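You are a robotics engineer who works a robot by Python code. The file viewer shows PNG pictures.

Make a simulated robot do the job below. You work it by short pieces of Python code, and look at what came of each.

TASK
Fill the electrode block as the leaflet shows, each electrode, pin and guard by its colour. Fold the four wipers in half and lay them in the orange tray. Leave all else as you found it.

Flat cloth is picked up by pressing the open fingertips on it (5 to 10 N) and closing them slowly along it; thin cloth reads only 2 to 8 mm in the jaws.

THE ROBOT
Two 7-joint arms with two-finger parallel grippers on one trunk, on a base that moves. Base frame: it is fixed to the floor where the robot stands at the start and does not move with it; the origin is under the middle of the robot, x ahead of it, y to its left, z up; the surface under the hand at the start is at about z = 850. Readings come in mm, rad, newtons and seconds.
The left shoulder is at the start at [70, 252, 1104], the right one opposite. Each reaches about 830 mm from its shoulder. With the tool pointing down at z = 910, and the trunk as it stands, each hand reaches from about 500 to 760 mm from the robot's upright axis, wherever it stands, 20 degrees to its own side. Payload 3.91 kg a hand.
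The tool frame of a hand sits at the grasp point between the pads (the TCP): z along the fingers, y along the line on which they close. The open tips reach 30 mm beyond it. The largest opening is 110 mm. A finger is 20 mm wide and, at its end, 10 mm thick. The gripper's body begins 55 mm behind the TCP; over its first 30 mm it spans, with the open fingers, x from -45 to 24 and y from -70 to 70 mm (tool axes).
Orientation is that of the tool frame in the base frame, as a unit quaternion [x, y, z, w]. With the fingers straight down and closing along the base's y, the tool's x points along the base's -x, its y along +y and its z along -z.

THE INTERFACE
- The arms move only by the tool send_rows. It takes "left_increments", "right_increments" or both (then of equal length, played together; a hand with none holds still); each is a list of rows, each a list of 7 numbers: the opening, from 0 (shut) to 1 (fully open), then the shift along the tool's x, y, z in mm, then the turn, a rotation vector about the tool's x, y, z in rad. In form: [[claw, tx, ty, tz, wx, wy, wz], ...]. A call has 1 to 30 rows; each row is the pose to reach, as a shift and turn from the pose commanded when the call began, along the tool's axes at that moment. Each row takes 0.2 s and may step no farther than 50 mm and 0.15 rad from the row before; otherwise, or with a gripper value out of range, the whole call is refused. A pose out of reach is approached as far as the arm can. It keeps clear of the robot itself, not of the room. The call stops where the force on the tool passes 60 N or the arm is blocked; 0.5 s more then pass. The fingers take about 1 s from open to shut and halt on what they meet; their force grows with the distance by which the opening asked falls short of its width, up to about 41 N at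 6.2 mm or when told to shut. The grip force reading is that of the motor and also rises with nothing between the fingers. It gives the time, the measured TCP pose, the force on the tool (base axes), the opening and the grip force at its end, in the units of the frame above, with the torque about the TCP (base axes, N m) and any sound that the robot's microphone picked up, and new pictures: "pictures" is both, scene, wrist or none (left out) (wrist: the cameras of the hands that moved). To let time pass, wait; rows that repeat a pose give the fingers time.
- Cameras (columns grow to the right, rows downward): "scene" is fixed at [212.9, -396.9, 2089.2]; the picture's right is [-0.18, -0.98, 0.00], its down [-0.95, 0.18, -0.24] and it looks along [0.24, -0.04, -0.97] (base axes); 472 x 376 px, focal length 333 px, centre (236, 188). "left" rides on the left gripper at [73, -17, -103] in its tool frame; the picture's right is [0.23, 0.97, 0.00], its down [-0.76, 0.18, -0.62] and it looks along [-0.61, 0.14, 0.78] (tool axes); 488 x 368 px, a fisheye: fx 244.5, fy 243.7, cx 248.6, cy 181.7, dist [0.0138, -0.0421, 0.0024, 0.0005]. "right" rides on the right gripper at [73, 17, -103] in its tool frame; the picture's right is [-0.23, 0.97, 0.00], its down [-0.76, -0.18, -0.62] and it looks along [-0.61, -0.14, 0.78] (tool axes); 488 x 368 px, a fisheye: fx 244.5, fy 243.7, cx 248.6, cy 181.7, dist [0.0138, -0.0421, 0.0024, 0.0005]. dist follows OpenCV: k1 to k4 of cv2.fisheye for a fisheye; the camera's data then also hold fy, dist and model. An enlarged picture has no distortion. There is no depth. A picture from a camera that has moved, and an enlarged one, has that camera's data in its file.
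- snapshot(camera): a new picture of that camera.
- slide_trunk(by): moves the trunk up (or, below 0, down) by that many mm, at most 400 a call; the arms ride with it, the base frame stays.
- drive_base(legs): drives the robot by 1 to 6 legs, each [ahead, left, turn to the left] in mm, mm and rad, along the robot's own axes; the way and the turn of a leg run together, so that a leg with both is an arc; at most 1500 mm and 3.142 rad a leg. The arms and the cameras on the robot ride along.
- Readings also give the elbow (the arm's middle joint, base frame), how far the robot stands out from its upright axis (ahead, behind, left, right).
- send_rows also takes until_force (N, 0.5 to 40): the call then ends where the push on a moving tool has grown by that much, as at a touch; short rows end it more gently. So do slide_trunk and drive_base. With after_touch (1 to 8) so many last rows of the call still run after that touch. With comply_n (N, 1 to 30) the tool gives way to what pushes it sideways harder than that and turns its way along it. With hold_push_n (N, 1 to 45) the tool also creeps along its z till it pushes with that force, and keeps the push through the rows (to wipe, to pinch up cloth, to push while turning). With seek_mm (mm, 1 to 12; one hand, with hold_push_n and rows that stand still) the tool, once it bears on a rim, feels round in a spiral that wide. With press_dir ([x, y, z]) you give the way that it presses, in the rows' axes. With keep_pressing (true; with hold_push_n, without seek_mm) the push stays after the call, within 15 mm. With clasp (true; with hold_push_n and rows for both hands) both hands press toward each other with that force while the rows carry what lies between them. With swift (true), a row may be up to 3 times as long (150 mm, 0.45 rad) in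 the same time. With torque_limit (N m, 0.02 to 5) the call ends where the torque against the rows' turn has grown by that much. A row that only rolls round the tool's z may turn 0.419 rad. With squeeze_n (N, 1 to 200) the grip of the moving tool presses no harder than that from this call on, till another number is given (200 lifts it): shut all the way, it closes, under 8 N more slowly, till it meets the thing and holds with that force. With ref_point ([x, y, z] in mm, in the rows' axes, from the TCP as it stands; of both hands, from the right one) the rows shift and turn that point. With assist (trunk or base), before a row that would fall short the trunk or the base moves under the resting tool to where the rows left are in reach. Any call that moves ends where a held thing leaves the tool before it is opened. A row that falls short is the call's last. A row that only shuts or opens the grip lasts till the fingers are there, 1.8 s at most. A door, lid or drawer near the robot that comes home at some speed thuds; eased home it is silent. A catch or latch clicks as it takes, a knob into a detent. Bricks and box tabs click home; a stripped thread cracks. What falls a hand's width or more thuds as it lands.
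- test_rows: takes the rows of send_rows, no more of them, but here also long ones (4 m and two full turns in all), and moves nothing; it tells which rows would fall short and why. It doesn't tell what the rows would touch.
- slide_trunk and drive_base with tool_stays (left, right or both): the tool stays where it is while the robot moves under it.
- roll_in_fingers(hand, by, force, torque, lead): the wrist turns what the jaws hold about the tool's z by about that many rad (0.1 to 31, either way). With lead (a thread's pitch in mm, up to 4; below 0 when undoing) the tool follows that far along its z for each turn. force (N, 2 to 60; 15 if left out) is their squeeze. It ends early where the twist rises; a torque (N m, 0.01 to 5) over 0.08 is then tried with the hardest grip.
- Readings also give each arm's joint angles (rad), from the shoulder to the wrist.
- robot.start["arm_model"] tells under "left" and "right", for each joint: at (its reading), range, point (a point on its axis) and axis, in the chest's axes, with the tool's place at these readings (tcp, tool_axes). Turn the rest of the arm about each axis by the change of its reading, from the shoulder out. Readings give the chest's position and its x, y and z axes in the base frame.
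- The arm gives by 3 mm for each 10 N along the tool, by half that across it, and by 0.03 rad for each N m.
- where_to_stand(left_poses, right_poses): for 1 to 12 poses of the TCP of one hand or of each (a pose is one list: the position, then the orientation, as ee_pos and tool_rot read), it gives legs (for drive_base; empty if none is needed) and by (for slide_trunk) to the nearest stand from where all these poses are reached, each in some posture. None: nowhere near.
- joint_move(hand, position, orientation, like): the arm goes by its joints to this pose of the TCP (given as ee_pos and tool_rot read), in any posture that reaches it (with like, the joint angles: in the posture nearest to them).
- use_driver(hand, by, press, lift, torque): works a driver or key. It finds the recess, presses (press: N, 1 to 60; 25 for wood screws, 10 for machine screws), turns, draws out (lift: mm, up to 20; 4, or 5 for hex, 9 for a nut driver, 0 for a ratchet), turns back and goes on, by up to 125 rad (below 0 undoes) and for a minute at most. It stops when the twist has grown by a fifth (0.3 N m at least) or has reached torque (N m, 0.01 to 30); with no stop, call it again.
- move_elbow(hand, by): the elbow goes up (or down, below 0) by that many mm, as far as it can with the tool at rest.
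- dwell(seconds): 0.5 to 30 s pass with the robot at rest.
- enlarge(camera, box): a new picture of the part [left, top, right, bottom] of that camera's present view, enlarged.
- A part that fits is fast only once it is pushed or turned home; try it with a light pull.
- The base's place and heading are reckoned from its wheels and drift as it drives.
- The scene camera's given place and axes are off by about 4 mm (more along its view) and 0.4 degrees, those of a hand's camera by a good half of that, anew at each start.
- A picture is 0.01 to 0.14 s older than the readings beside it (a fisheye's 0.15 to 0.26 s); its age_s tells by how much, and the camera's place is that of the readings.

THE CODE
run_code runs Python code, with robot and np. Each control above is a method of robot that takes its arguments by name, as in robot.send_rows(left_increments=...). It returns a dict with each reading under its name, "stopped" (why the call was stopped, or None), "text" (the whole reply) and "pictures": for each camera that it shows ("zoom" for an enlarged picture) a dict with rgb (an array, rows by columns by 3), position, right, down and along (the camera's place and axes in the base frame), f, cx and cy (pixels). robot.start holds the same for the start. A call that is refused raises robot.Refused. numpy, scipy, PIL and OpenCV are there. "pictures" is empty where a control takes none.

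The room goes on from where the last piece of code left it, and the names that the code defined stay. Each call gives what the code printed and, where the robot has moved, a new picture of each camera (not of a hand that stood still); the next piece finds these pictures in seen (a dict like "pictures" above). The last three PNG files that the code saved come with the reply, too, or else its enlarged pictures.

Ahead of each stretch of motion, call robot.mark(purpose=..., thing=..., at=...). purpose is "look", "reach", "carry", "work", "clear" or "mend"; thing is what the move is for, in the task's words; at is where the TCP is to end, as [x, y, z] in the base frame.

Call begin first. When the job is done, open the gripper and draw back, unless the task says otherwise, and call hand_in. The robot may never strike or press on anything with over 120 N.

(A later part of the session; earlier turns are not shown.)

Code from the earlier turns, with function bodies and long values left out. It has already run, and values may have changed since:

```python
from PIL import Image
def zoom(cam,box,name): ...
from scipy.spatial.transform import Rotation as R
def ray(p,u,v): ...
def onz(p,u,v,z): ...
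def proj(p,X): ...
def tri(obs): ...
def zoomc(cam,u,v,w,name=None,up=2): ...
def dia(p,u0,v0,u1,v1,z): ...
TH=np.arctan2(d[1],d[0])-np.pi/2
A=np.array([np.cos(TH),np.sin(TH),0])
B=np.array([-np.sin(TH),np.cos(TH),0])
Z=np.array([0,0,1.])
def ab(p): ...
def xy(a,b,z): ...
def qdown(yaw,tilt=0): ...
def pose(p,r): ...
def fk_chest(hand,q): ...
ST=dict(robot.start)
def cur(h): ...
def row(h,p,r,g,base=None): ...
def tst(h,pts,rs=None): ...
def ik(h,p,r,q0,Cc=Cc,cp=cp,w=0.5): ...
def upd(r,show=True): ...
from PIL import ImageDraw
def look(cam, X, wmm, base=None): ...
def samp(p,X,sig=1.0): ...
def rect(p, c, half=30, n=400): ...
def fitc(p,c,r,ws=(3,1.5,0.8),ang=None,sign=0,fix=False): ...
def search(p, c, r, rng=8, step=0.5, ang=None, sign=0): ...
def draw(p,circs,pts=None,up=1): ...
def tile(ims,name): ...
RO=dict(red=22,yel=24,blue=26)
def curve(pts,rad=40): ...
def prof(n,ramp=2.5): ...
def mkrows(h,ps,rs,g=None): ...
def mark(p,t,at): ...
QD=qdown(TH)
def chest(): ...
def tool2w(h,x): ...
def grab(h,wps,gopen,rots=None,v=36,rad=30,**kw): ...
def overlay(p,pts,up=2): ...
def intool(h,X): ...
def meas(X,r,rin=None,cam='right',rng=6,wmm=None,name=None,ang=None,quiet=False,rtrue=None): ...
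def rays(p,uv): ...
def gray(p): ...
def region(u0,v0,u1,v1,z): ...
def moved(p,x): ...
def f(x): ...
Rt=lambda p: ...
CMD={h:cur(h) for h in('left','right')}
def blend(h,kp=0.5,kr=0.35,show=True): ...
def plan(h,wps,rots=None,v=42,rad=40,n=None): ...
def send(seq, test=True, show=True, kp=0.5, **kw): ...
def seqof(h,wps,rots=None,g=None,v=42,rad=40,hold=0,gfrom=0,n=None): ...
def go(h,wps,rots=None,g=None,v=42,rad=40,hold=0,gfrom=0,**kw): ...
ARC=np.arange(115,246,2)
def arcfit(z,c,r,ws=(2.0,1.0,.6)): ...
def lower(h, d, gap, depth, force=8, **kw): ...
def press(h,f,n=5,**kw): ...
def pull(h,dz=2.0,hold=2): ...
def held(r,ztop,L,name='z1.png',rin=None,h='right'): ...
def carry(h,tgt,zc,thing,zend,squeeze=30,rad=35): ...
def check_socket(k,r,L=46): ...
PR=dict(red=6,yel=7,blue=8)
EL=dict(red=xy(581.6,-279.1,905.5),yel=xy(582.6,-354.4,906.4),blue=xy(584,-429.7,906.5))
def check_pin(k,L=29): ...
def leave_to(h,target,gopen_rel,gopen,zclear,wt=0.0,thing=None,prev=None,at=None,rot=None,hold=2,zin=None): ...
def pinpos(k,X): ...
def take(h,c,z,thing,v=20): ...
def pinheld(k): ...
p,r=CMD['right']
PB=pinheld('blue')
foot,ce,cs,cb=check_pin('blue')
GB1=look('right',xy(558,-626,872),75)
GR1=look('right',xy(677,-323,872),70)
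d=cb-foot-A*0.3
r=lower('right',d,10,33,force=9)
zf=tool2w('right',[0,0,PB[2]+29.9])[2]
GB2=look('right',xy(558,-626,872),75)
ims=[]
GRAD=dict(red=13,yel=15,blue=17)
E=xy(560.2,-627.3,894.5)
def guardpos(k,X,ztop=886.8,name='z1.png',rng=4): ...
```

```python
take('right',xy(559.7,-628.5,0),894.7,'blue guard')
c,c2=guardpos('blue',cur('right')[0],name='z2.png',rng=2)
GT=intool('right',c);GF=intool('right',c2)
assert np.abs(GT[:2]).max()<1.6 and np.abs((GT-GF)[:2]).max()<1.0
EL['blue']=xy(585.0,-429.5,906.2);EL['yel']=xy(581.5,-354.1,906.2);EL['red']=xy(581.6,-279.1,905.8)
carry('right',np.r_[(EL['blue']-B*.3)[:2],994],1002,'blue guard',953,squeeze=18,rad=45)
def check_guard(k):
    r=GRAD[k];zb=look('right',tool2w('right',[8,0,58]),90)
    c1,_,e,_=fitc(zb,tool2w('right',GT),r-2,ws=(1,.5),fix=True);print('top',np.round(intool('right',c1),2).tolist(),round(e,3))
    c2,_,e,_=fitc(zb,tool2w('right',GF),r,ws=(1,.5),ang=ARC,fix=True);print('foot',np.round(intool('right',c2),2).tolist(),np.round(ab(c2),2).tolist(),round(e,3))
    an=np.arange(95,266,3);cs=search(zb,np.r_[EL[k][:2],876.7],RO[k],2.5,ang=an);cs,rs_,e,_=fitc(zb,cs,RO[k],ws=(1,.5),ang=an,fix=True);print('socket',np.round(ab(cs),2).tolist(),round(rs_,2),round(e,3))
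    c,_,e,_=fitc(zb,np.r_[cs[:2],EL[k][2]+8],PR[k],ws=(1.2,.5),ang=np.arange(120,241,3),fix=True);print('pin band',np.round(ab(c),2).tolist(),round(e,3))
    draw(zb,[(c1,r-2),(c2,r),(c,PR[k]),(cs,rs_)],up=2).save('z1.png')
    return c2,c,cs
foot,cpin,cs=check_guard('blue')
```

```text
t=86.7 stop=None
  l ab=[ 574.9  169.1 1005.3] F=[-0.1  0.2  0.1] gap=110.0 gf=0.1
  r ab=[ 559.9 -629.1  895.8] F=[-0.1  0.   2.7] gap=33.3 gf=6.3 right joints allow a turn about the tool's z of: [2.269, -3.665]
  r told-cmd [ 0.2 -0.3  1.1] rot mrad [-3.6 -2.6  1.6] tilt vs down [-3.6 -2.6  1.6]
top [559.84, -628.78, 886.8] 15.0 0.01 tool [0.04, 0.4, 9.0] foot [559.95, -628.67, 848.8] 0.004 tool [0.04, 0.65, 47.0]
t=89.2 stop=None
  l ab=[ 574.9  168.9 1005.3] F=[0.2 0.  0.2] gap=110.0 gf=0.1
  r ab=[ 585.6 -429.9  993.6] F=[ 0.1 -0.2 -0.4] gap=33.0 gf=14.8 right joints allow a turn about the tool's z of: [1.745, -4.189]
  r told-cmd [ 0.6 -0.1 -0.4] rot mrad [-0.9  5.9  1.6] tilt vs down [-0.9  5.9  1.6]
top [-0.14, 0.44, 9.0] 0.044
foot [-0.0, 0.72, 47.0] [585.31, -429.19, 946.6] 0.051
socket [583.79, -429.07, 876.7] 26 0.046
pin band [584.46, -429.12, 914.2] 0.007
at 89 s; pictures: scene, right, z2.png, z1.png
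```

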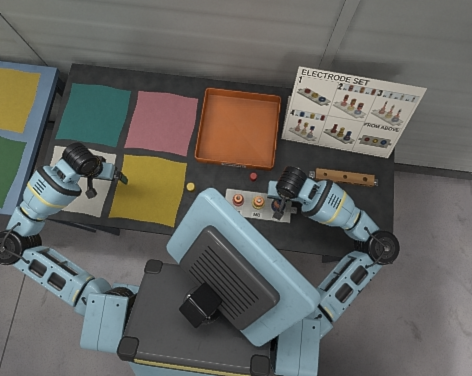

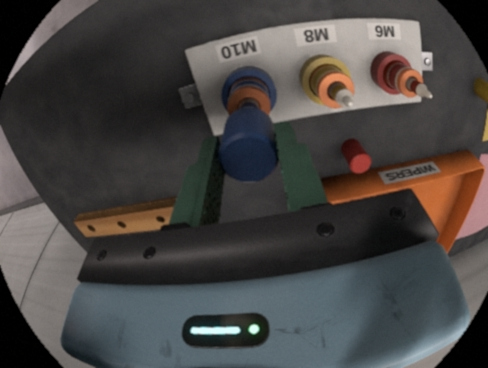

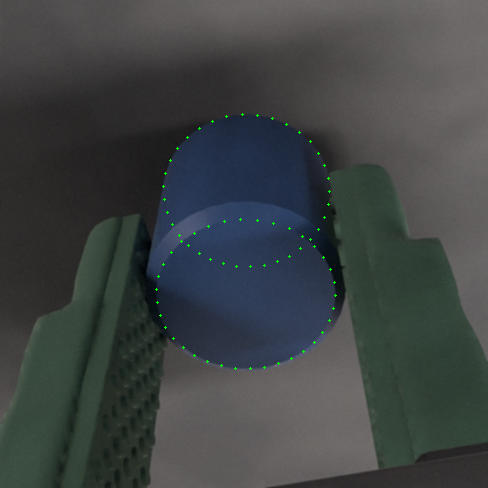

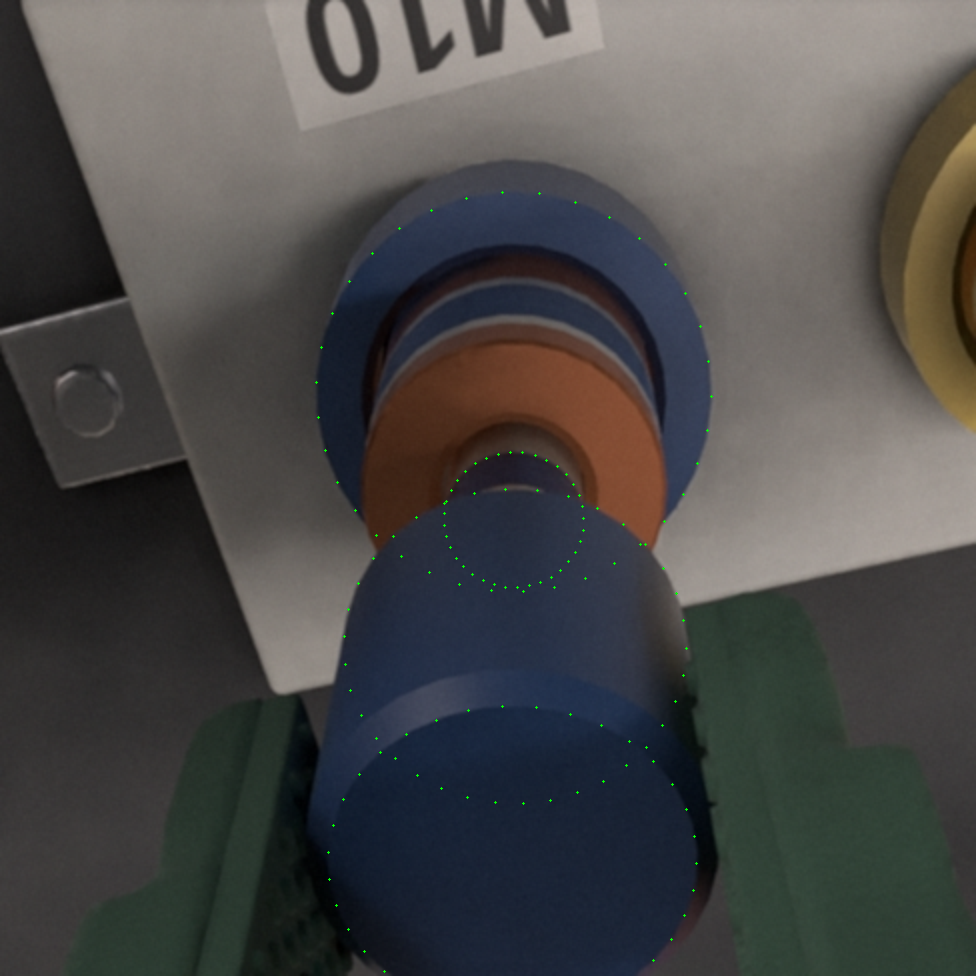

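```python
GR2=look('right',xy(680,-323,872),70)
c=search(GR2,xy(680,-323,886.8),11,4);cR,rr,e,_=fitc(GR2,c,11,ws=(.8,.5));print('red guard',ab(cR),rr,e)
d=cpin-foot+A*0.4
r=lower('right',d,7,38,force=9)
print('guard foot',tool2w('right',GF)[2])
Image.fromarray(look('right',tool2w('right',[5,0,45]),90)['rgb']).resize((976,976)).save('z1.png')
```

```text
red guard [ 680.2 -322.5  886.8] 11.174530986035643 0.061430031104389674
t=92.1 stop=stopped in row 10 (right hand): the force on the tool changed by as much as was asked; the commanded pose now lies on the row's line, as far along as the tool got
  l ab=[ 574.8  169.1 1005.3] F=[-0.2  0.3  0.1] gap=110.0 gf=0.0
  r ab=[ 584.5 -429.1  953.9] F=[-0.2 -0.1  0.7] gap=33.0 gf=15.3 right joints allow a turn about the tool's z of: [1.745, -4.189] stopped in row 10 (right hand): the force on the tool changed by as much as was asked; the commanded pose now lies on the row's line, as far along as the tool got
  r told-cmd [0. 0. 0.] rot mrad [-1.6 -2.4  1. ] tilt vs down [-2.  -0.3  1.6]
guard foot 906.900785163471
at 92 s; pictures: scene, right, z1.png
```

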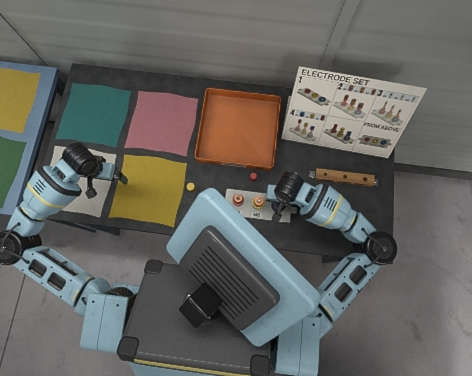

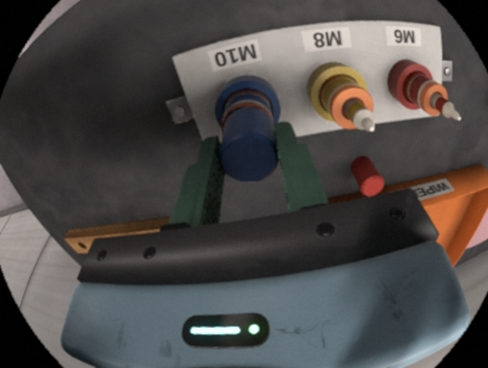

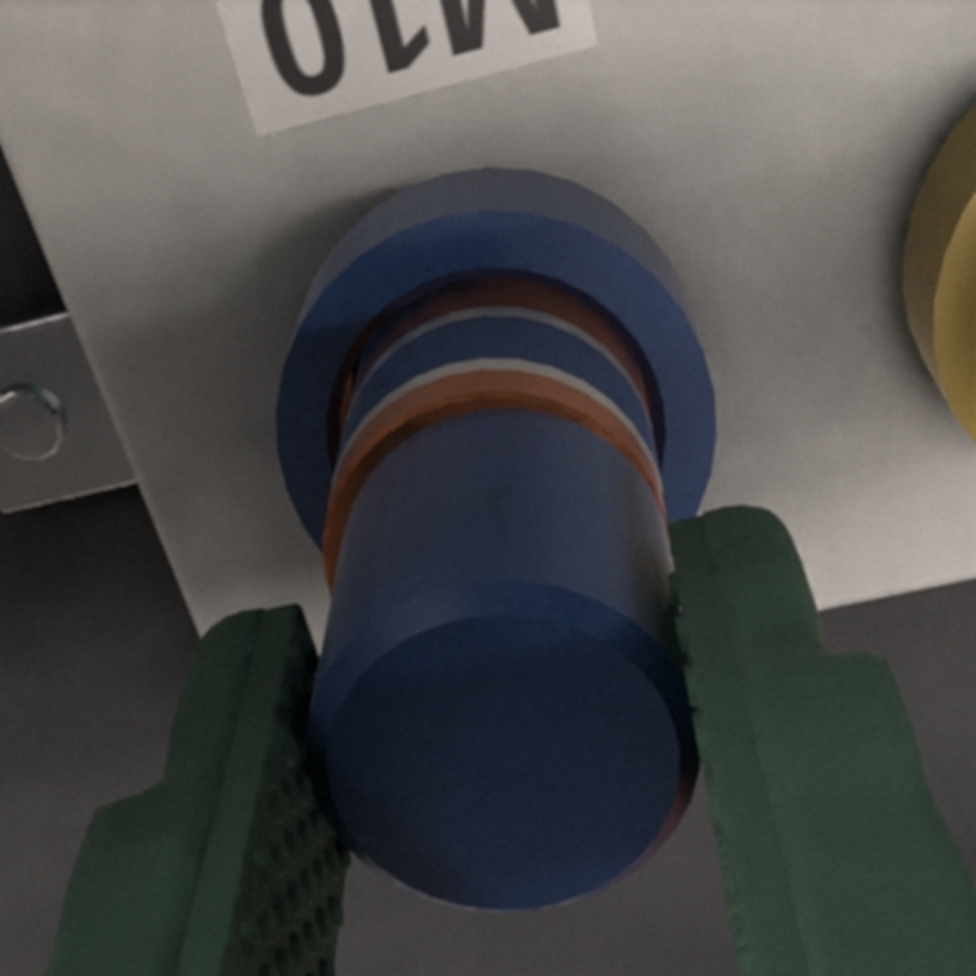

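```python
E=xy(679.2,-323.2,894.8)
leave_to('right',E,46,42,998,thing='red guard',prev='blue guard',zin=990)
c,c2=guardpos('red',E)
```

```text
t=95.1 stop=None
  l ab=[ 575.   169.  1005.4] F=[-0.2  0.2  0.2] gap=110.0 gf=0.1
  r ab=[ 679.2 -324.   894.9] F=[ 0.1 -0.3  0.2] gap=42.0 gf=0.1 right joints allow a turn about the tool's z of: [1.92, -4.014]
  r told-cmd [-0.  -0.8  0.1] rot mrad [-1.7 -2.3  1.6] tilt vs down [-1.7 -2.3  1.6]
top [679.32, -324.35, 886.8] 11.26 0.08 tool [-0.14, -0.3, 8.1] foot [678.9, -323.95, 848.8] 0.002 tool [0.37, 0.16, 46.1]
at 95 s; pictures: scene, right, z1.png
```

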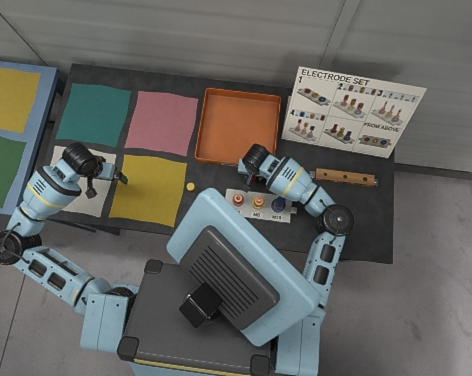

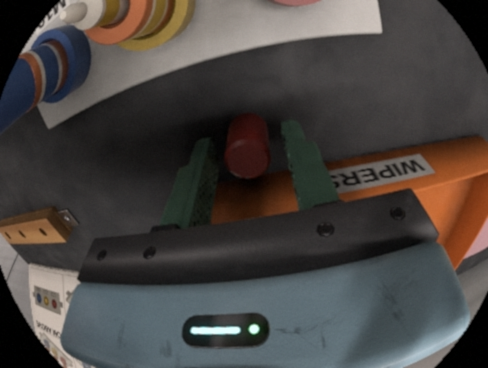

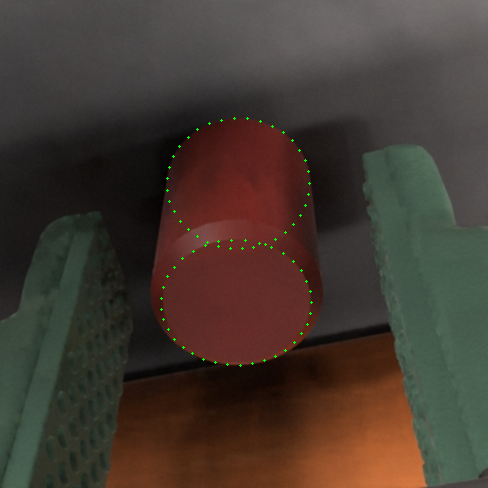

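```python
p,r=CMD['right'];send({'right':[(p,r,0.0)]},squeeze_n=7)
c,c2=guardpos('red',cur('right')[0],name='z2.png',rng=2)
GT=intool('right',c);GF=intool('right',c2)
assert np.abs(GT[:2]).max()<1.6 and np.abs((GT-GF)[:2]).max()<1.0
carry('right',np.r_[(EL['red']-B*.3)[:2],993],1003,'red guard',952,squeeze=18,rad=35)
foot,cpin,cs=check_guard('red')
```

```text
t=96.7 stop=None
  l ab=[ 575.   169.  1005.3] F=[-0.1  0.2  0. ] gap=110.0 gf=0.1
  r ab=[ 679.2 -323.9  895. ] F=[ 0.  -0.1  0. ] gap=25.6 gf=7.4 right joints allow a turn about the tool's z of: [1.92, -4.014]
  r told-cmd [ 0.  -0.3  0.2] rot mrad [ 0.9 -1.2  1. ] tilt vs down [ 0.3 -2.   1.6]
top [679.09, -323.63, 886.8] 11.25 0.09 tool [0.15, 0.27, 8.2] foot [678.64, -323.48, 848.8] 0.007 tool [0.68, 0.41, 46.2]
t=98.8 stop=None
  l ab=[ 575.   169.  1005.1] F=[0.1 0.1 0. ] gap=110.0 gf=0.1
  r ab=[ 581.8 -279.1  993.2] F=[0.1 0.1 0. ] gap=25.3 gf=15.1 right joints allow a turn about the tool's z of: [1.571, -4.363]
  r told-cmd [0.2 0.3 0.2] rot mrad [-2.  -0.3  1.6] tilt vs down [-2.  -0.3  1.6]
top [0.71, 0.14, 8.2] 0.04
foot [0.79, 0.24, 46.2] [581.04, -278.96, 947.0] 0.002
socket [580.76, -278.55, 876.7] 22 0.044
pin band [580.47, -278.51, 913.8] 0.009
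at 99 s; pictures: scene, right, z2.png, z1.png
```

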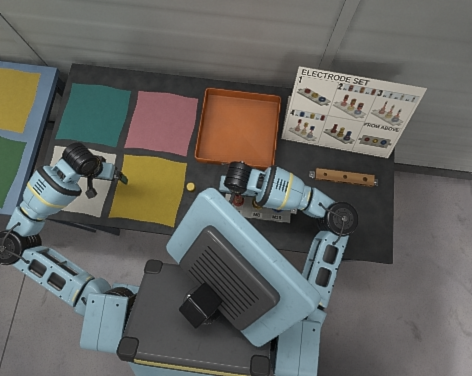

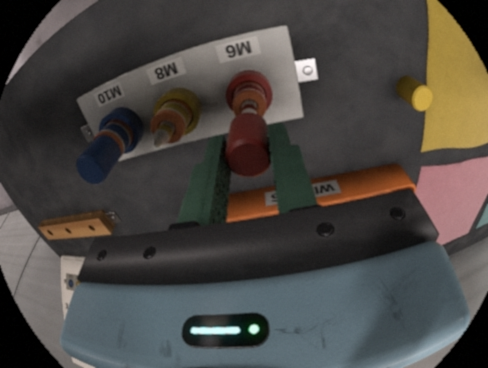

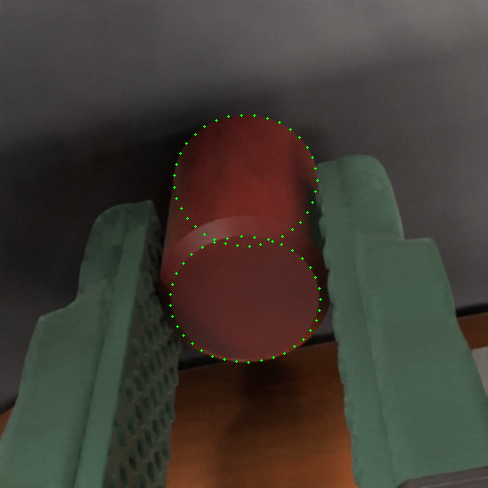

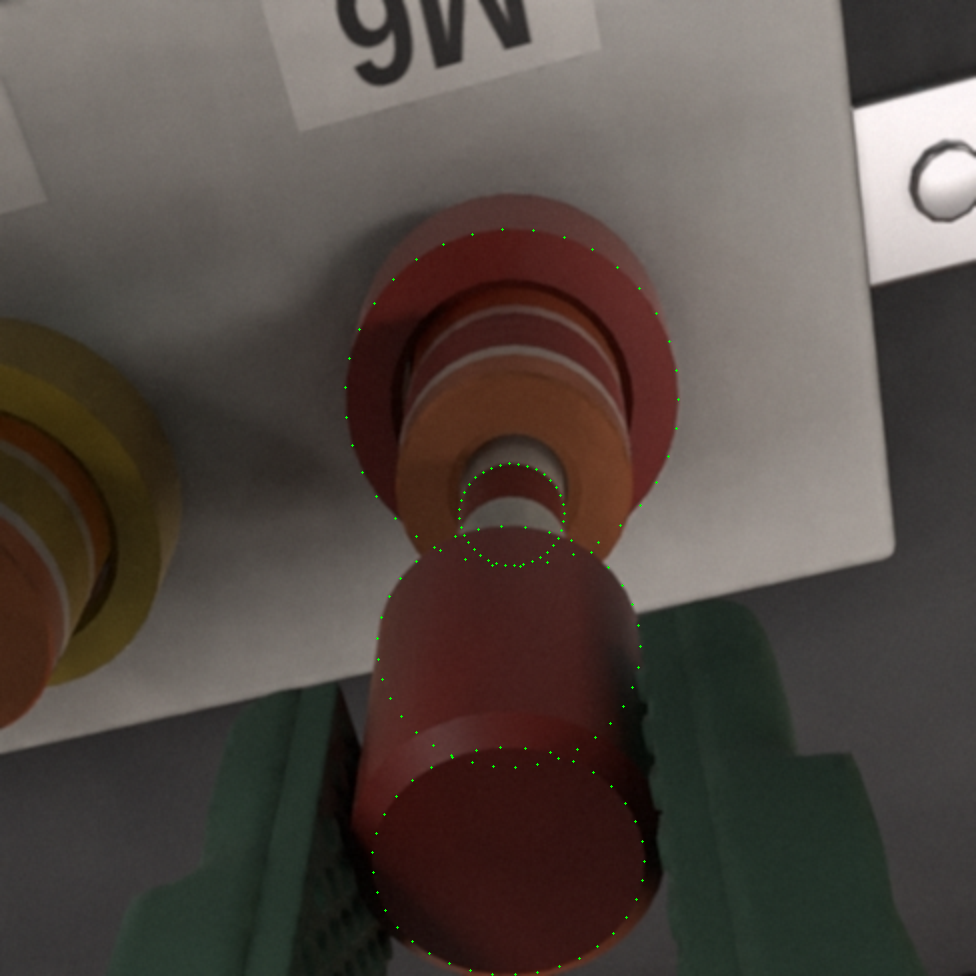

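```python
GY=look('right',xy(604,-98,872),75)
c=search(GY,xy(604,-98,886.8),13,6);cY,rr,e,_=fitc(GY,c,13,ws=(.8,.5));print('yellow guard',ab(cY),rr,e);draw(GY,[(cY,rr),(cY-Z*38,15)]).save('z2.png')
d=cpin-foot+A*0.4
r=lower('right',d,7,39,force=9)
zf=tool2w('right',GF)[2];print('guard foot',zf)
Image.fromarray(look('right',tool2w('right',[5,0,45]),90)['rgb']).save('z3.png')
assert zf<907.8 and e<0.15
E=np.r_[(cY-B*0.5)[:2],894.8]
leave_to('right',E,40,46,998,thing='yellow guard',prev='red guard',zin=965)
c,c2=guardpos('yel',E)
```

```text
yellow guard [604.6 -95.6 886.8] 13.121976307716725 0.052587187105435765
t=101.7 stop=stopped in row 10 (right hand): the force on the tool changed by as much as was asked; the commanded pose now lies on the row's line, as far along as the tool got
  l ab=[ 574.8  169.1 1005.3] F=[-0.2  0.   0.2] gap=110.0 gf=0.1
  r ab=[ 581.3 -278.4  953. ] F=[ 0.2 -0.3  0.2] gap=25.3 gf=15.1 right joints allow a turn about the tool's z of: [1.571, -4.363] stopped in row 10 (right hand): the force on the tool changed by as much as was asked; the commanded pose now lies on the row's line, as far along as the tool got
  r told-cmd [0. 0. 0.] rot mrad [0.7 0.1 1. ] tilt vs down [0.  0.  1.6]
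guard foot 906.8011153349602
t=104.5 stop=None
  l ab=[ 575.   168.9 1005.5] F=[0.3 0.1 0.5] gap=110.0 gf=0.0
  r ab=[605.5 -97.  894.7] F=[ 0.   0.  -0.1] gap=46.4 gf=0.0 right joints allow a turn about the tool's z of: [1.571, -4.189]
  r told-cmd [ 0.9 -0.9 -0.1] rot mrad [-0.  -0.   1.6] tilt vs down [0.  0.  1.6]
top [605.65, -97.92, 886.8] 13.2 0.09 tool [-0.13, -0.95, 7.9] foot [605.27, -97.64, 848.8] 0.003 tool [0.25, -0.67, 45.9]
at 105 s; pictures: scene, right, z2.png, z3.png, z1.png
```

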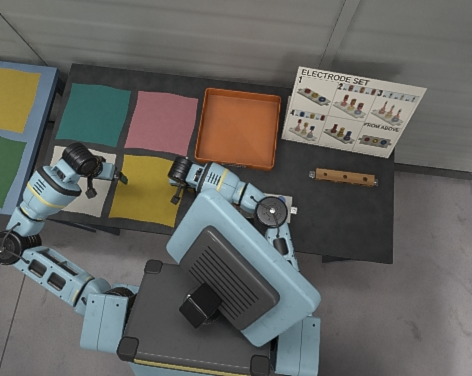

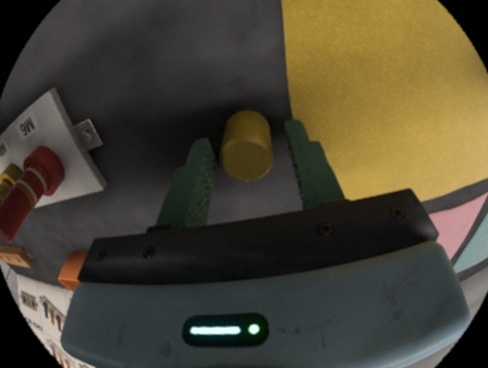

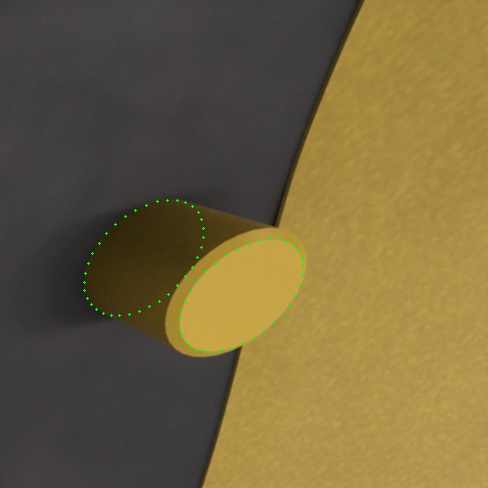

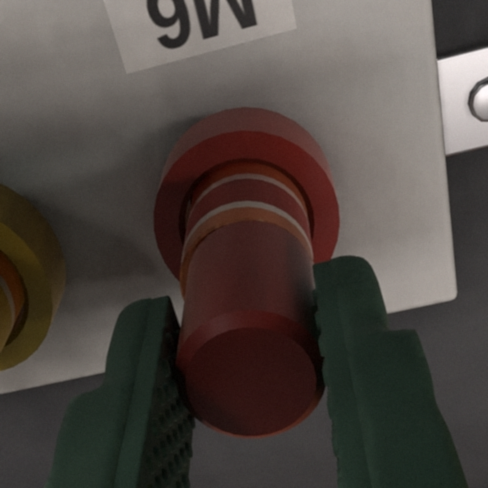

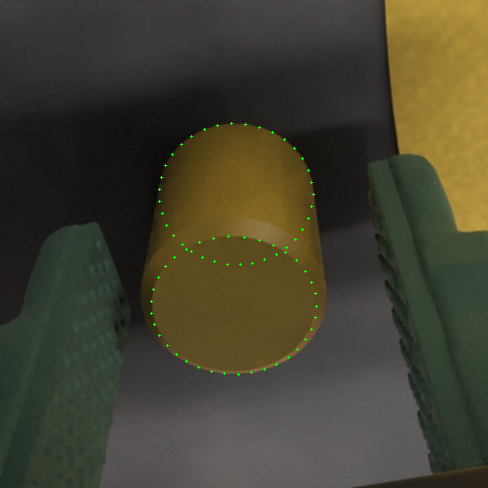

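```python
take('right',xy(605.4,-97.7,0),894.7,'yellow guard')
c,c2=guardpos('yel',cur('right')[0],name='z2.png',rng=2)
GT=intool('right',c);GF=intool('right',c2)
assert np.abs(GT[:2]).max()<1.6 and np.abs((GT-GF)[:2]).max()<1.0
carry('right',np.r_[(EL['yel']-B*.3)[:2],993],1012,'yellow guard',952,squeeze=18,rad=45)
foot,cpin,cs=check_guard('yel')
```

```text
t=106.0 stop=None
  l ab=[ 575.   169.  1005.3] F=[0.3 0.2 0.4] gap=110.0 gf=0.1
  r ab=[605.5 -97.7 895. ] F=[-0.3  0.   0.2] gap=29.4 gf=4.7 right joints allow a turn about the tool's z of: [1.571, -4.189]
  r told-cmd [0.1 0.3 0.3] rot mrad [ 0.3 -2.   1.6] tilt vs down [ 0.3 -2.   1.6]
top [605.24, -97.51, 886.8] 13.03 0.04 tool [0.23, 0.22, 8.2] foot [605.01, -97.25, 848.8] 0.002 tool [0.53, 0.47, 46.2]
t=108.9 stop=None
  l ab=[ 575.   169.1 1005.3] F=[ 0.1  0.2 -0.1] gap=110.0 gf=0.1
  r ab=[ 580.9 -355.1  993.1] F=[ 0.3 -0.2 -0.1] gap=28.9 gf=15.8 right joints allow a turn about the tool's z of: [1.571, -4.363]
  r told-cmd [-0.6 -0.7  0.1] rot mrad [ 1.4  4.3 -6.7] tilt vs down [ 1.4  4.3 -6.7]
top [-0.04, 0.28, 8.2] 0.044
foot [0.21, 0.48, 46.2] [580.54, -354.52, 946.9] 0.041
socket [582.95, -354.84, 876.7] 24 0.045
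pin band [581.84, -355.03, 914.2] 0.072
at 109 s; pictures: scene, right, z2.png, z1.png
```

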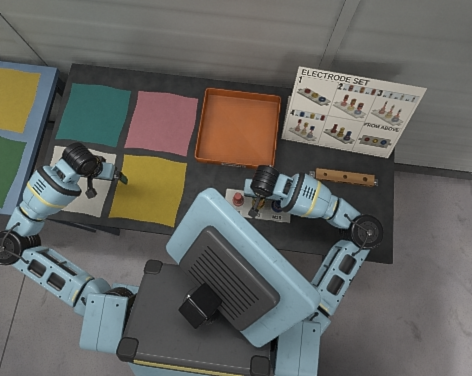

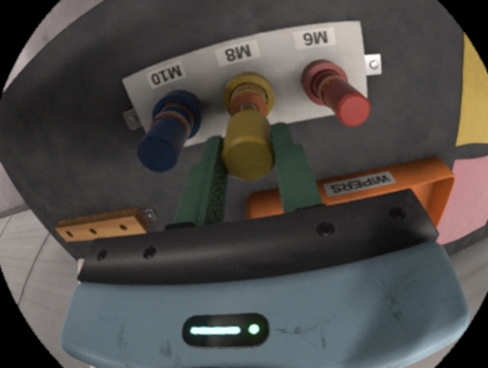

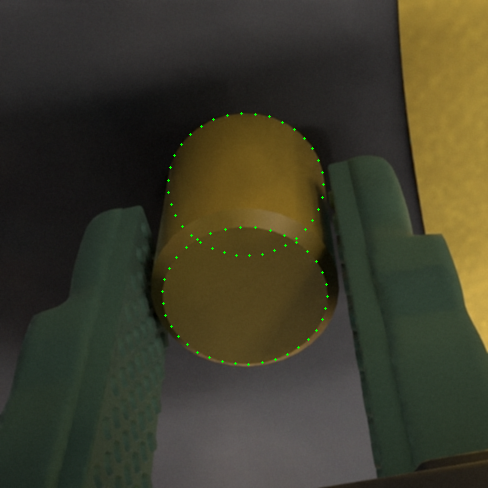

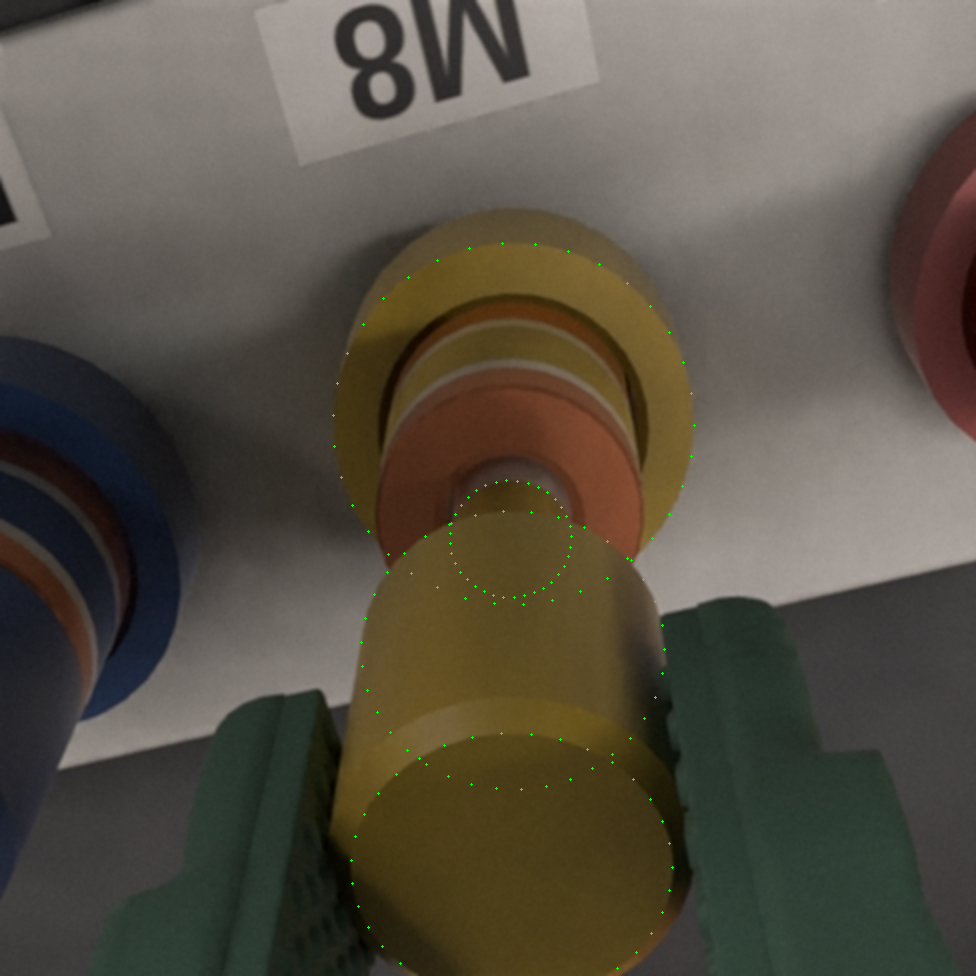

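```python
d=cpin-foot+A*0.4
r=lower('right',d,7,39,force=9)
zf=tool2w('right',GF)[2];print('guard foot',zf)
ims=[Image.fromarray(look('right',X,90)['rgb']) for X in (xy(585,-429,910),tool2w('right',[5,0,45]),xy(581,-279,910))]
tile(ims,'z1.png')
```

```text
t=111.8 stop=stopped in row 10 (right hand): the force on the tool changed by as much as was asked; the commanded pose now lies on the row's line, as far along as the tool got
  l ab=[ 574.8  169.1 1005.3] F=[0.  0.1 0.1] gap=110.0 gf=0.1
  r ab=[ 582.6 -355.2  952.8] F=[-0.1  0.   0.5] gap=28.9 gf=16.0 right joints allow a turn about the tool's z of: [1.571, -4.189] stopped in row 10 (right hand): the force on the tool changed by as much as was asked; the commanded pose now lies on the row's line, as far along as the tool got
  r told-cmd [0. 0. 0.] rot mrad [ 1.2  0.8 -4.3] tilt vs down [ 1.7  2.3 -6.7]
guard foot 906.6029916205905
at 112 s; pictures: scene, right, z1.png
```

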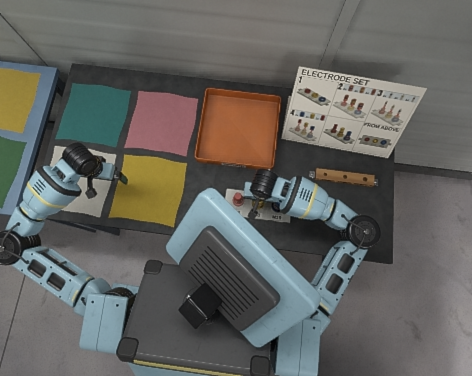

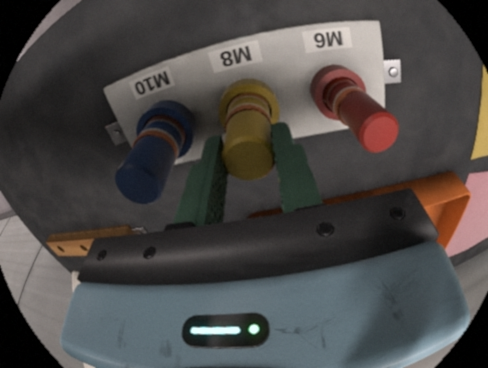

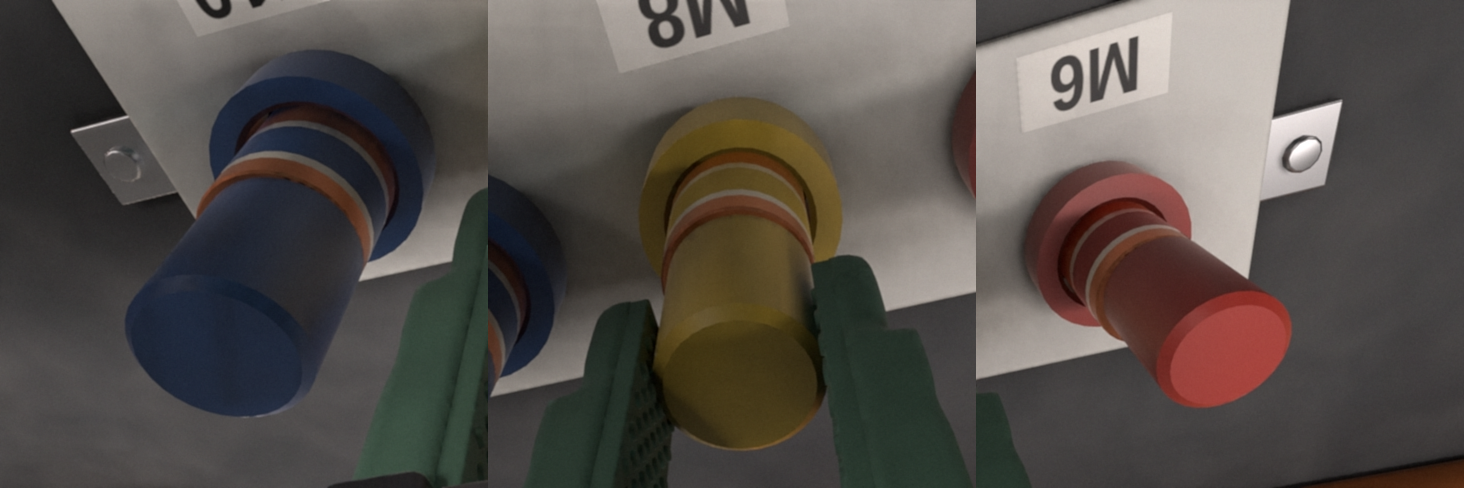

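```python
def qc(h,tilt=0.0,yaw=0.0,th=0.0):
    # fingers close along a, camera outward; tilt>0: fingers point ahead
    return R.from_euler('z',th+yaw)*R.from_euler('y',-tilt)*qdown(-np.pi/2 if h=='left' else np.pi/2)
q0c={'right':np.array([2.1,0.6,-1.6,1.9,1.55,-1.55,-0.2]),'left':np.array([2.1,0.6,-1.6,1.9,1.55,-1.55,-0.2])}
def chk(a0,b0,a,bc,z,tilt=0,half=100):
    s=''
    for h,sg in(('left',1),('right',-1)):
        q,e,m,j,el=ik(h,np.array([a-a0,bc+sg*half-b0,z]),qc(h,np.radians(tilt)),q0c[h])
        s+=' | %s e=%.0f m=%.2f j%d q=%s el=%s'%(h[0],e,m,j,np.round(q,1).tolist(),el.round())
    print((a0,b0,a,bc,z,tilt),s)
for a0,b0 in((250,-170),(220,-170)):
    chk(a0,b0,588,66,880);chk(a0,b0,588,66,1050)
    chk(a0,b0,740,-244,1050);chk(a0,b0,865,-244,890);chk(a0,b0,865,-244,890,-15)
    chk(a0,-244,1000,-244,1040,30);chk(a0,-244,1000,-244,1040,20);chk(a0,-244,875,-244,885,25)
    chk(a0,30,868,66,880);chk(a0,30,868,66,1050)
```

```text
(250, -170, 588, 66, 880, 0)  | l e=0 m=0.09 j4 q=[1.7, 1.4, -1.3, 2.4, 1.5, -1.5, -0.6] el=[ 146.  577. 1084.] | r e=0 m=0.23 j2 q=[2.1, -0.2, -1.7, 1.7, 1.6, -1.5, 0.3] el=[ 393. -166. 1102.]
(250, -170, 588, 66, 1050, 0)  | l e=0 m=0.12 j6 q=[2.3, 1.3, -1.3, 2.3, 2.0, -1.9, -0.5] el=[ 168.  570. 1133.] | r e=0 m=0.24 j2 q=[2.5, -0.2, -1.5, 1.6, 1.9, -1.6, 0.2] el=[ 372. -170. 1222.]
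(250, -170, 740, -244, 1050, 0)  | l e=0 m=0.36 j6 q=[2.4, 0.3, -1.6, 1.6, 1.9, -1.6, -0.3] el=[ 382.  313. 1207.] | r e=0 m=0.31 j6 q=[2.4, 0.7, -1.6, 1.8, 1.9, -1.7, -0.4] el=[ 334. -436. 1193.]
(250, -170, 865, -244, 890, 0)  | l e=0 m=0.48 j6 q=[2.1, 0.1, -1.6, 1.0, 1.6, -1.5, -0.7] el=[ 404.  251. 1094.] | r e=0 m=0.49 j6 q=[2.1, 0.5, -1.6, 1.3, 1.6, -1.5, -0.8] el=[ 381. -375. 1097.]
(250, -170, 865, -244, 890, -15)  | l e=0 m=0.26 j6 q=[2.0, -0.1, -1.6, 0.5, 1.7, -1.7, -0.9] el=[ 396.  178. 1087.] | r e=0 m=0.32 j6 q=[2.1, 0.3, -1.7, 0.9, 1.8, -1.7, -1.0] el=[ 396. -325. 1101.]
(250, -244, 1000, -244, 1040, 30)  | l e=0 m=0.53 j2 q=[2.2, 0.1, -1.4, 0.8, 1.2, -1.4, -0.9] el=[ 402.  265. 1139.] | r e=0 m=0.53 j2 q=[2.2, 0.1, -1.4, 0.8, 1.2, -1.4, -0.9] el=[ 402. -265. 1139.]
(250, -244, 1000, -244, 1040, 20)  | l e=1 m=0.16 j4 q=[2.2, -0.2, -1.3, 0.2, 1.2, -1.4, -1.2] el=[ 390.  174. 1163.] | r e=1 m=0.16 j4 q=[2.2, -0.2, -1.2, 0.2, 1.2, -1.4, -1.2] el=[ 390. -174. 1163.]
(250, -244, 875, -244, 885, 25)  | l e=0 m=0.64 j6 q=[2.0, 0.4, -1.5, 1.5, 1.1, -1.4, -0.4] el=[ 383.  363. 1067.] | r e=0 m=0.64 j6 q=[2.0, 0.4, -1.5, 1.5, 1.1, -1.4, -0.4] el=[ 383. -363. 1067.]
(250, 30, 868, 66, 880, 0)  | l e=0 m=0.50 j6 q=[2.0, 0.4, -1.6, 1.2, 1.6, -1.5, -0.7] el=[ 391.  344. 1091.] | r e=0 m=0.50 j6 q=[2.0, 0.2, -1.6, 1.1, 1.6, -1.5, -0.7] el=[ 403. -284. 1089.]
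(250, 30, 868, 66, 1050, 0)  | l e=0 m=0.30 j6 q=[2.4, 0.3, -1.6, 1.1, 1.8, -1.7, -0.8] el=[ 383.  330. 1191.] | r e=0 m=0.30 j6 q=[2.4, 0.1, -1.6, 1.0, 1.8, -1.7, -0.7] el=[ 393. -269. 1190.]
(220, -170, 588, 66, 880, 0)  | l e=0 m=0.19 j4 q=[1.8, 1.4, -1.4, 2.3, 1.5, -1.5, -0.6] el=[ 168.  571. 1082.] | r e=0 m=0.24 j2 q=[2.1, -0.2, -1.7, 1.6, 1.6, -1.5, 0.2] el=[ 394. -170. 1100.]
(220, -170, 588, 66, 1050, 0)  | l e=0 m=0.13 j6 q=[2.3, 1.3, -1.4, 2.2, 1.9, -1.9, -0.6] el=[ 185.  564. 1139.] | r e=0 m=0.25 j2 q=[2.4, -0.2, -1.5, 1.5, 1.9, -1.6, 0.1] el=[ 374. -172. 1218.]
(220, -170, 740, -244, 1050, 0)  | l e=0 m=0.35 j6 q=[2.4, 0.2, -1.6, 1.4, 1.9, -1.7, -0.4] el=[ 385.  301. 1204.] | r e=0 m=0.31 j6 q=[2.4, 0.6, -1.6, 1.7, 1.8, -1.7, -0.5] el=[ 343. -423. 1194.]
(220, -170, 865, -244, 890, 0)  | l e=0 m=0.39 j2 q=[2.0, -0.0, -1.6, 0.7, 1.5, -1.5, -0.8] el=[ 402.  217. 1089.] | r e=0 m=0.48 j6 q=[2.1, 0.4, -1.6, 1.1, 1.6, -1.5, -0.9] el=[ 390. -348. 1094.]
(220, -170, 865, -244, 890, -15)  | l e=18 m=0.14 j2 q=[2.1, -0.3, -1.7, 0.2, 1.8, -1.7, -1.1] el=[ 384.  138. 1089.] | r e=0 m=0.26 j6 q=[2.1, 0.2, -1.6, 0.6, 1.7, -1.7, -1.1] el=[ 403. -276. 1091.]
(220, -244, 1000, -244, 1040, 30)  | l e=0 m=0.30 j4 q=[2.2, -0.1, -1.2, 0.3, 1.1, -1.3, -1.2] el=[ 396.  194. 1149.] | r e=0 m=0.29 j4 q=[2.2, -0.1, -1.2, 0.3, 1.1, -1.3, -1.2] el=[ 396. -194. 1149.]
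(220, -244, 1000, -244, 1040, 20)  | l e=25 m=0.15 j4 q=[2.3, -0.1, -1.6, 0.2, 1.5, -1.4, -1.2] el=[ 391.  177. 1160.] | r e=25 m=0.15 j4 q=[2.2, -0.1, -1.4, 0.2, 1.4, -1.4, -1.2] el=[ 391. -176. 1160.]
(220, -244, 875, -244, 885, 25)  | l e=0 m=0.66 j6 q=[1.9, 0.4, -1.5, 1.4, 1.1, -1.3, -0.5] el=[ 388.  346. 1062.] | r e=0 m=0.66 j6 q=[1.9, 0.4, -1.5, 1.4, 1.1, -1.3, -0.5] el=[ 388. -346. 1062.]
(220, 30, 868, 66, 880, 0)  | l e=0 m=0.49 j6 q=[2.0, 0.3, -1.6, 1.0, 1.5, -1.5, -0.8] el=[ 398.  316. 1087.] | r e=0 m=0.48 j6 q=[2.0, 0.1, -1.6, 0.8, 1.5, -1.5, -0.8] el=[ 404. -252. 1084.]
(220, 30, 868, 66, 1050, 0)  | l e=0 m=0.28 j6 q=[2.3, 0.2, -1.6, 0.9, 1.8, -1.7, -0.9] el=[ 391.  298. 1186.] | r e=0 m=0.26 j6 q=[2.3, 0.0, -1.6, 0.7, 1.7, -1.7, -0.9] el=[ 394. -230. 1182.]
at 112 s; pictures: none, as the robot has not moved
```

```python
leave_to('right',None,44,44,0,prev='yellow guard')
def rob():
    x,y,t=ST['robot x, y, heading'];return np.array([x,y,0.]),t
def r2w(x,y,z):
    o,t=rob();return o+R.from_euler('z',t).apply([x,y,z])
QC={h:qc(h,th=TH) for h in('left','right')}
def both(wl,wr,rl=None,rr=None,g=None,v=42,rad=40,hold=0,gfrom=0,nmin=0):
    n=max(len(plan('left',wl,rl,v,rad)[0]),len(plan('right',wr,rr,v,rad)[0]),nmin)
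    return {'left':seqof('left',wl,rl,g,v,rad,hold,gfrom,n),'right':seqof('right',wr,rr,g,v,rad,hold,gfrom,n)}
CMD['left']=(CMD['left'][0],QD);blend('left')
p=CMD['right'][0]
sq=both([r2w(353,336,985)],[np.r_[p[:2],1010],xy(520,-200,1010),r2w(353,136,985)],QC['left'],[QD,qdown(TH+0.9),QC['right']],g=46/110,rad=30,hold=2,gfrom=0)
print(len(sq['left']))
mark('reach','yellow wiper',xy(588,-34,880))
r=send(sq,squeeze_n=200)
print(ST['stands out'],ST['left_joint angles'],ST['right_joint angles'])
```

```text
l told-cmd [0.  0.2 0.2] rot mrad [-0.3  2.  -0.4] tilt vs down [-0.3  2.  -0.4]
19
t=116.2 stop=None
  l ab=[469.3  91.9 985.4] F=[ 0.2 -0.1  0.2] gap=46.0 gf=0.1
  r ab=[ 469.2 -108.3  985. ] F=[ 0.1 -0.1  0. ] gap=46.9 gf=0.0 left joints allow a turn about the tool's z of: [2.443, -3.491] right joints allow a turn about the tool's z of: [2.793, -3.142]
  l told-cmd [-0.3  0.1  0.4] rot mrad [ 1.6 -1.2 -1. ] tilt vs down [    2.2     0.3 -1571.8]
  r told-cmd [-0.3 -0.   0. ] rot mrad [-1.2 -1.6  1.8] tilt vs down [  -2.2   -0.3 1572.6]
[450.0, 300.0, 640.0, 320.0] [2.15, 1.361, -1.4, 2.353, 1.751, -1.731, -0.567] [2.133, -0.157, -1.421, 1.635, 1.634, -1.709, 0.23]
at 116 s; pictures: scene, right, left
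```

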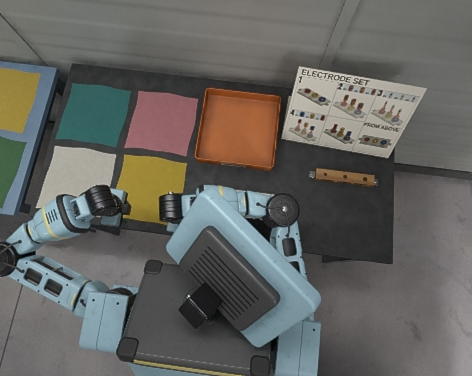

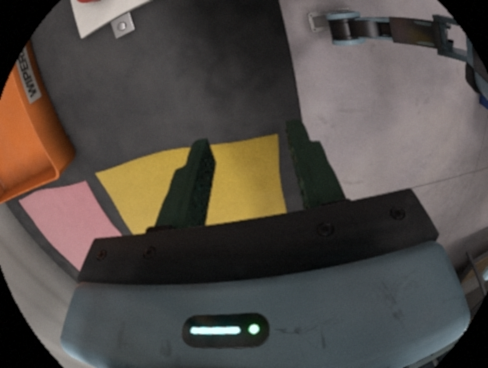

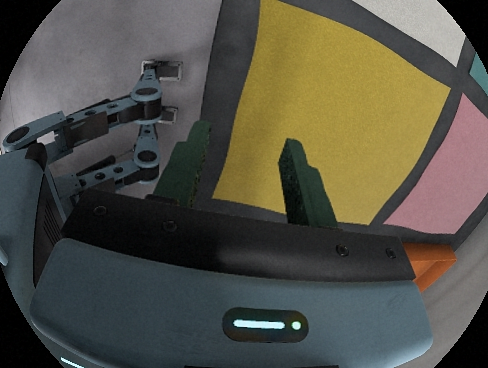

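```python
SLc=robot.snapshot(camera='left')['pictures']['left']
o,t=rob();Rr=R.from_euler('z',-t)
for n,(u,v),ys in (('left knee front',(163,100),(80,120,160)),('right knee front',(160,155),(-80,-120,-160)),('hip',(18,137),(120,160)),('torso low front',(47,148),(0,60,120)),('torso front',(60,195),(0,60,120)),('torso front2',(64,220),(0,60,120)),('left toe',(182,70),(100,140))):
    p,d=ray(SLc,u,v);p=Rr.apply(p-o);d=Rr.apply(d)
    print(n,[ (p+d*(y-p[1])/d[1]).round() for y in ys])
for n,(u,v) in dict(nl=(262,0),fl=(451,88),nr=(213,196)).items(): print(n,ab(onz(SLc,u,v,849)))
print('edge',ab(onz(SLc,215,50,847)))
```

```text
left knee front [array([105.,  80., 288.]), array([133., 120., 385.]), array([161., 160., 483.])]
right knee front [array([135., -80., 397.]), array([ 119., -120.,  341.]), array([ 103., -160.,  284.])]
hip [array([-202.,  120.,  703.]), array([-128.,  160.,  756.])]
torso low front [array([-219.,    0.,  574.]), array([-138.,   60.,  650.]), array([-57., 120., 725.])]
torso front [array([-36.,  -0., 745.]), array([ 18.,  60., 795.]), array([ 73., 120., 845.])]
torso front2 [array([ 18.,   0., 812.]), array([ 65.,  60., 852.]), array([111., 120., 893.])]
left toe [array([ 78., 100., -89.]), array([111., 140.,  64.])]
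nl [460.  185.9 849. ]
fl [710.8 185.9 849. ]
nr [455.5 -54.4 849. ]
edge [428.5 127.4 847. ]
at 116 s; pictures: none, as the robot has not moved
```

```python
def walk(a,b,show=True):
    o,t=rob();d=R.from_euler('z',-t).apply(xy(a,b,0)-o);dt=TH-t
    before={h:cur(h) for h in('left','right')}
    r=upd(robot.drive_base(legs=[[float(d[0]),float(d[1]),float(dt) if abs(dt)>0.012 else 0.0]]),show)
    o2,t2=rob();Rz=R.from_euler('z',t2-t)
    for h in('left','right'):
        CMD[h]=(o2+Rz.apply(CMD[h][0]-o),Rz*CMD[h][1]);blend(h,show=False)
    print('  stand',ab(o2),round(np.degrees(t2-TH),2))
    return r
mark('reach','yellow wiper',xy(586,-34,880))
walk(235,-174)
upd(robot.dwell(seconds=0.5),False)
def planview(p,c,half,n=600,z=None):
    return rect(p,c,half,n)
def grid(im,c,half,step=50):
    im=Image.fromarray(im);d=ImageDraw.Draw(im);n=im.width;ca=ab(c)
    for a in np.arange(np.ceil((ca[0]-half)/step)*step,ca[0]+half,step):
        y=(ca[0]+half-a)/(2*half)*(n-1);d.line([0,y,8,y],fill='white');d.text((10,y-5),'%d'%a)
    for b in np.arange(np.ceil((ca[1]-half)/step)*step,ca[1]+half,step):
        x=(ca[1]+half-b)/(2*half)*(n-1);d.line([x,0,x,8],fill='white');d.text((x-8,10),'%d'%b)
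    return im
SS={h:robot.snapshot(camera=h)['pictures'][h] for h in('left','right')}
c=xy(585,65,849)
tile([grid(rect(SS[h],c,180,600),c,180) for h in SS],'z1.png')
```

```text
t=117.9 stop=None
  l ab=[588.8 163.1 984.8] F=[ 0.2 -0.3 -0.1] gap=46.0 gf=0.0
  r ab=[588.4 -37.1 984.9] F=[0.  0.2 0. ] gap=46.9 gf=0.2
  stand [ 235.2 -169.6    0. ] -0.01
at 118 s; pictures: scene, right, left, z1.png
```

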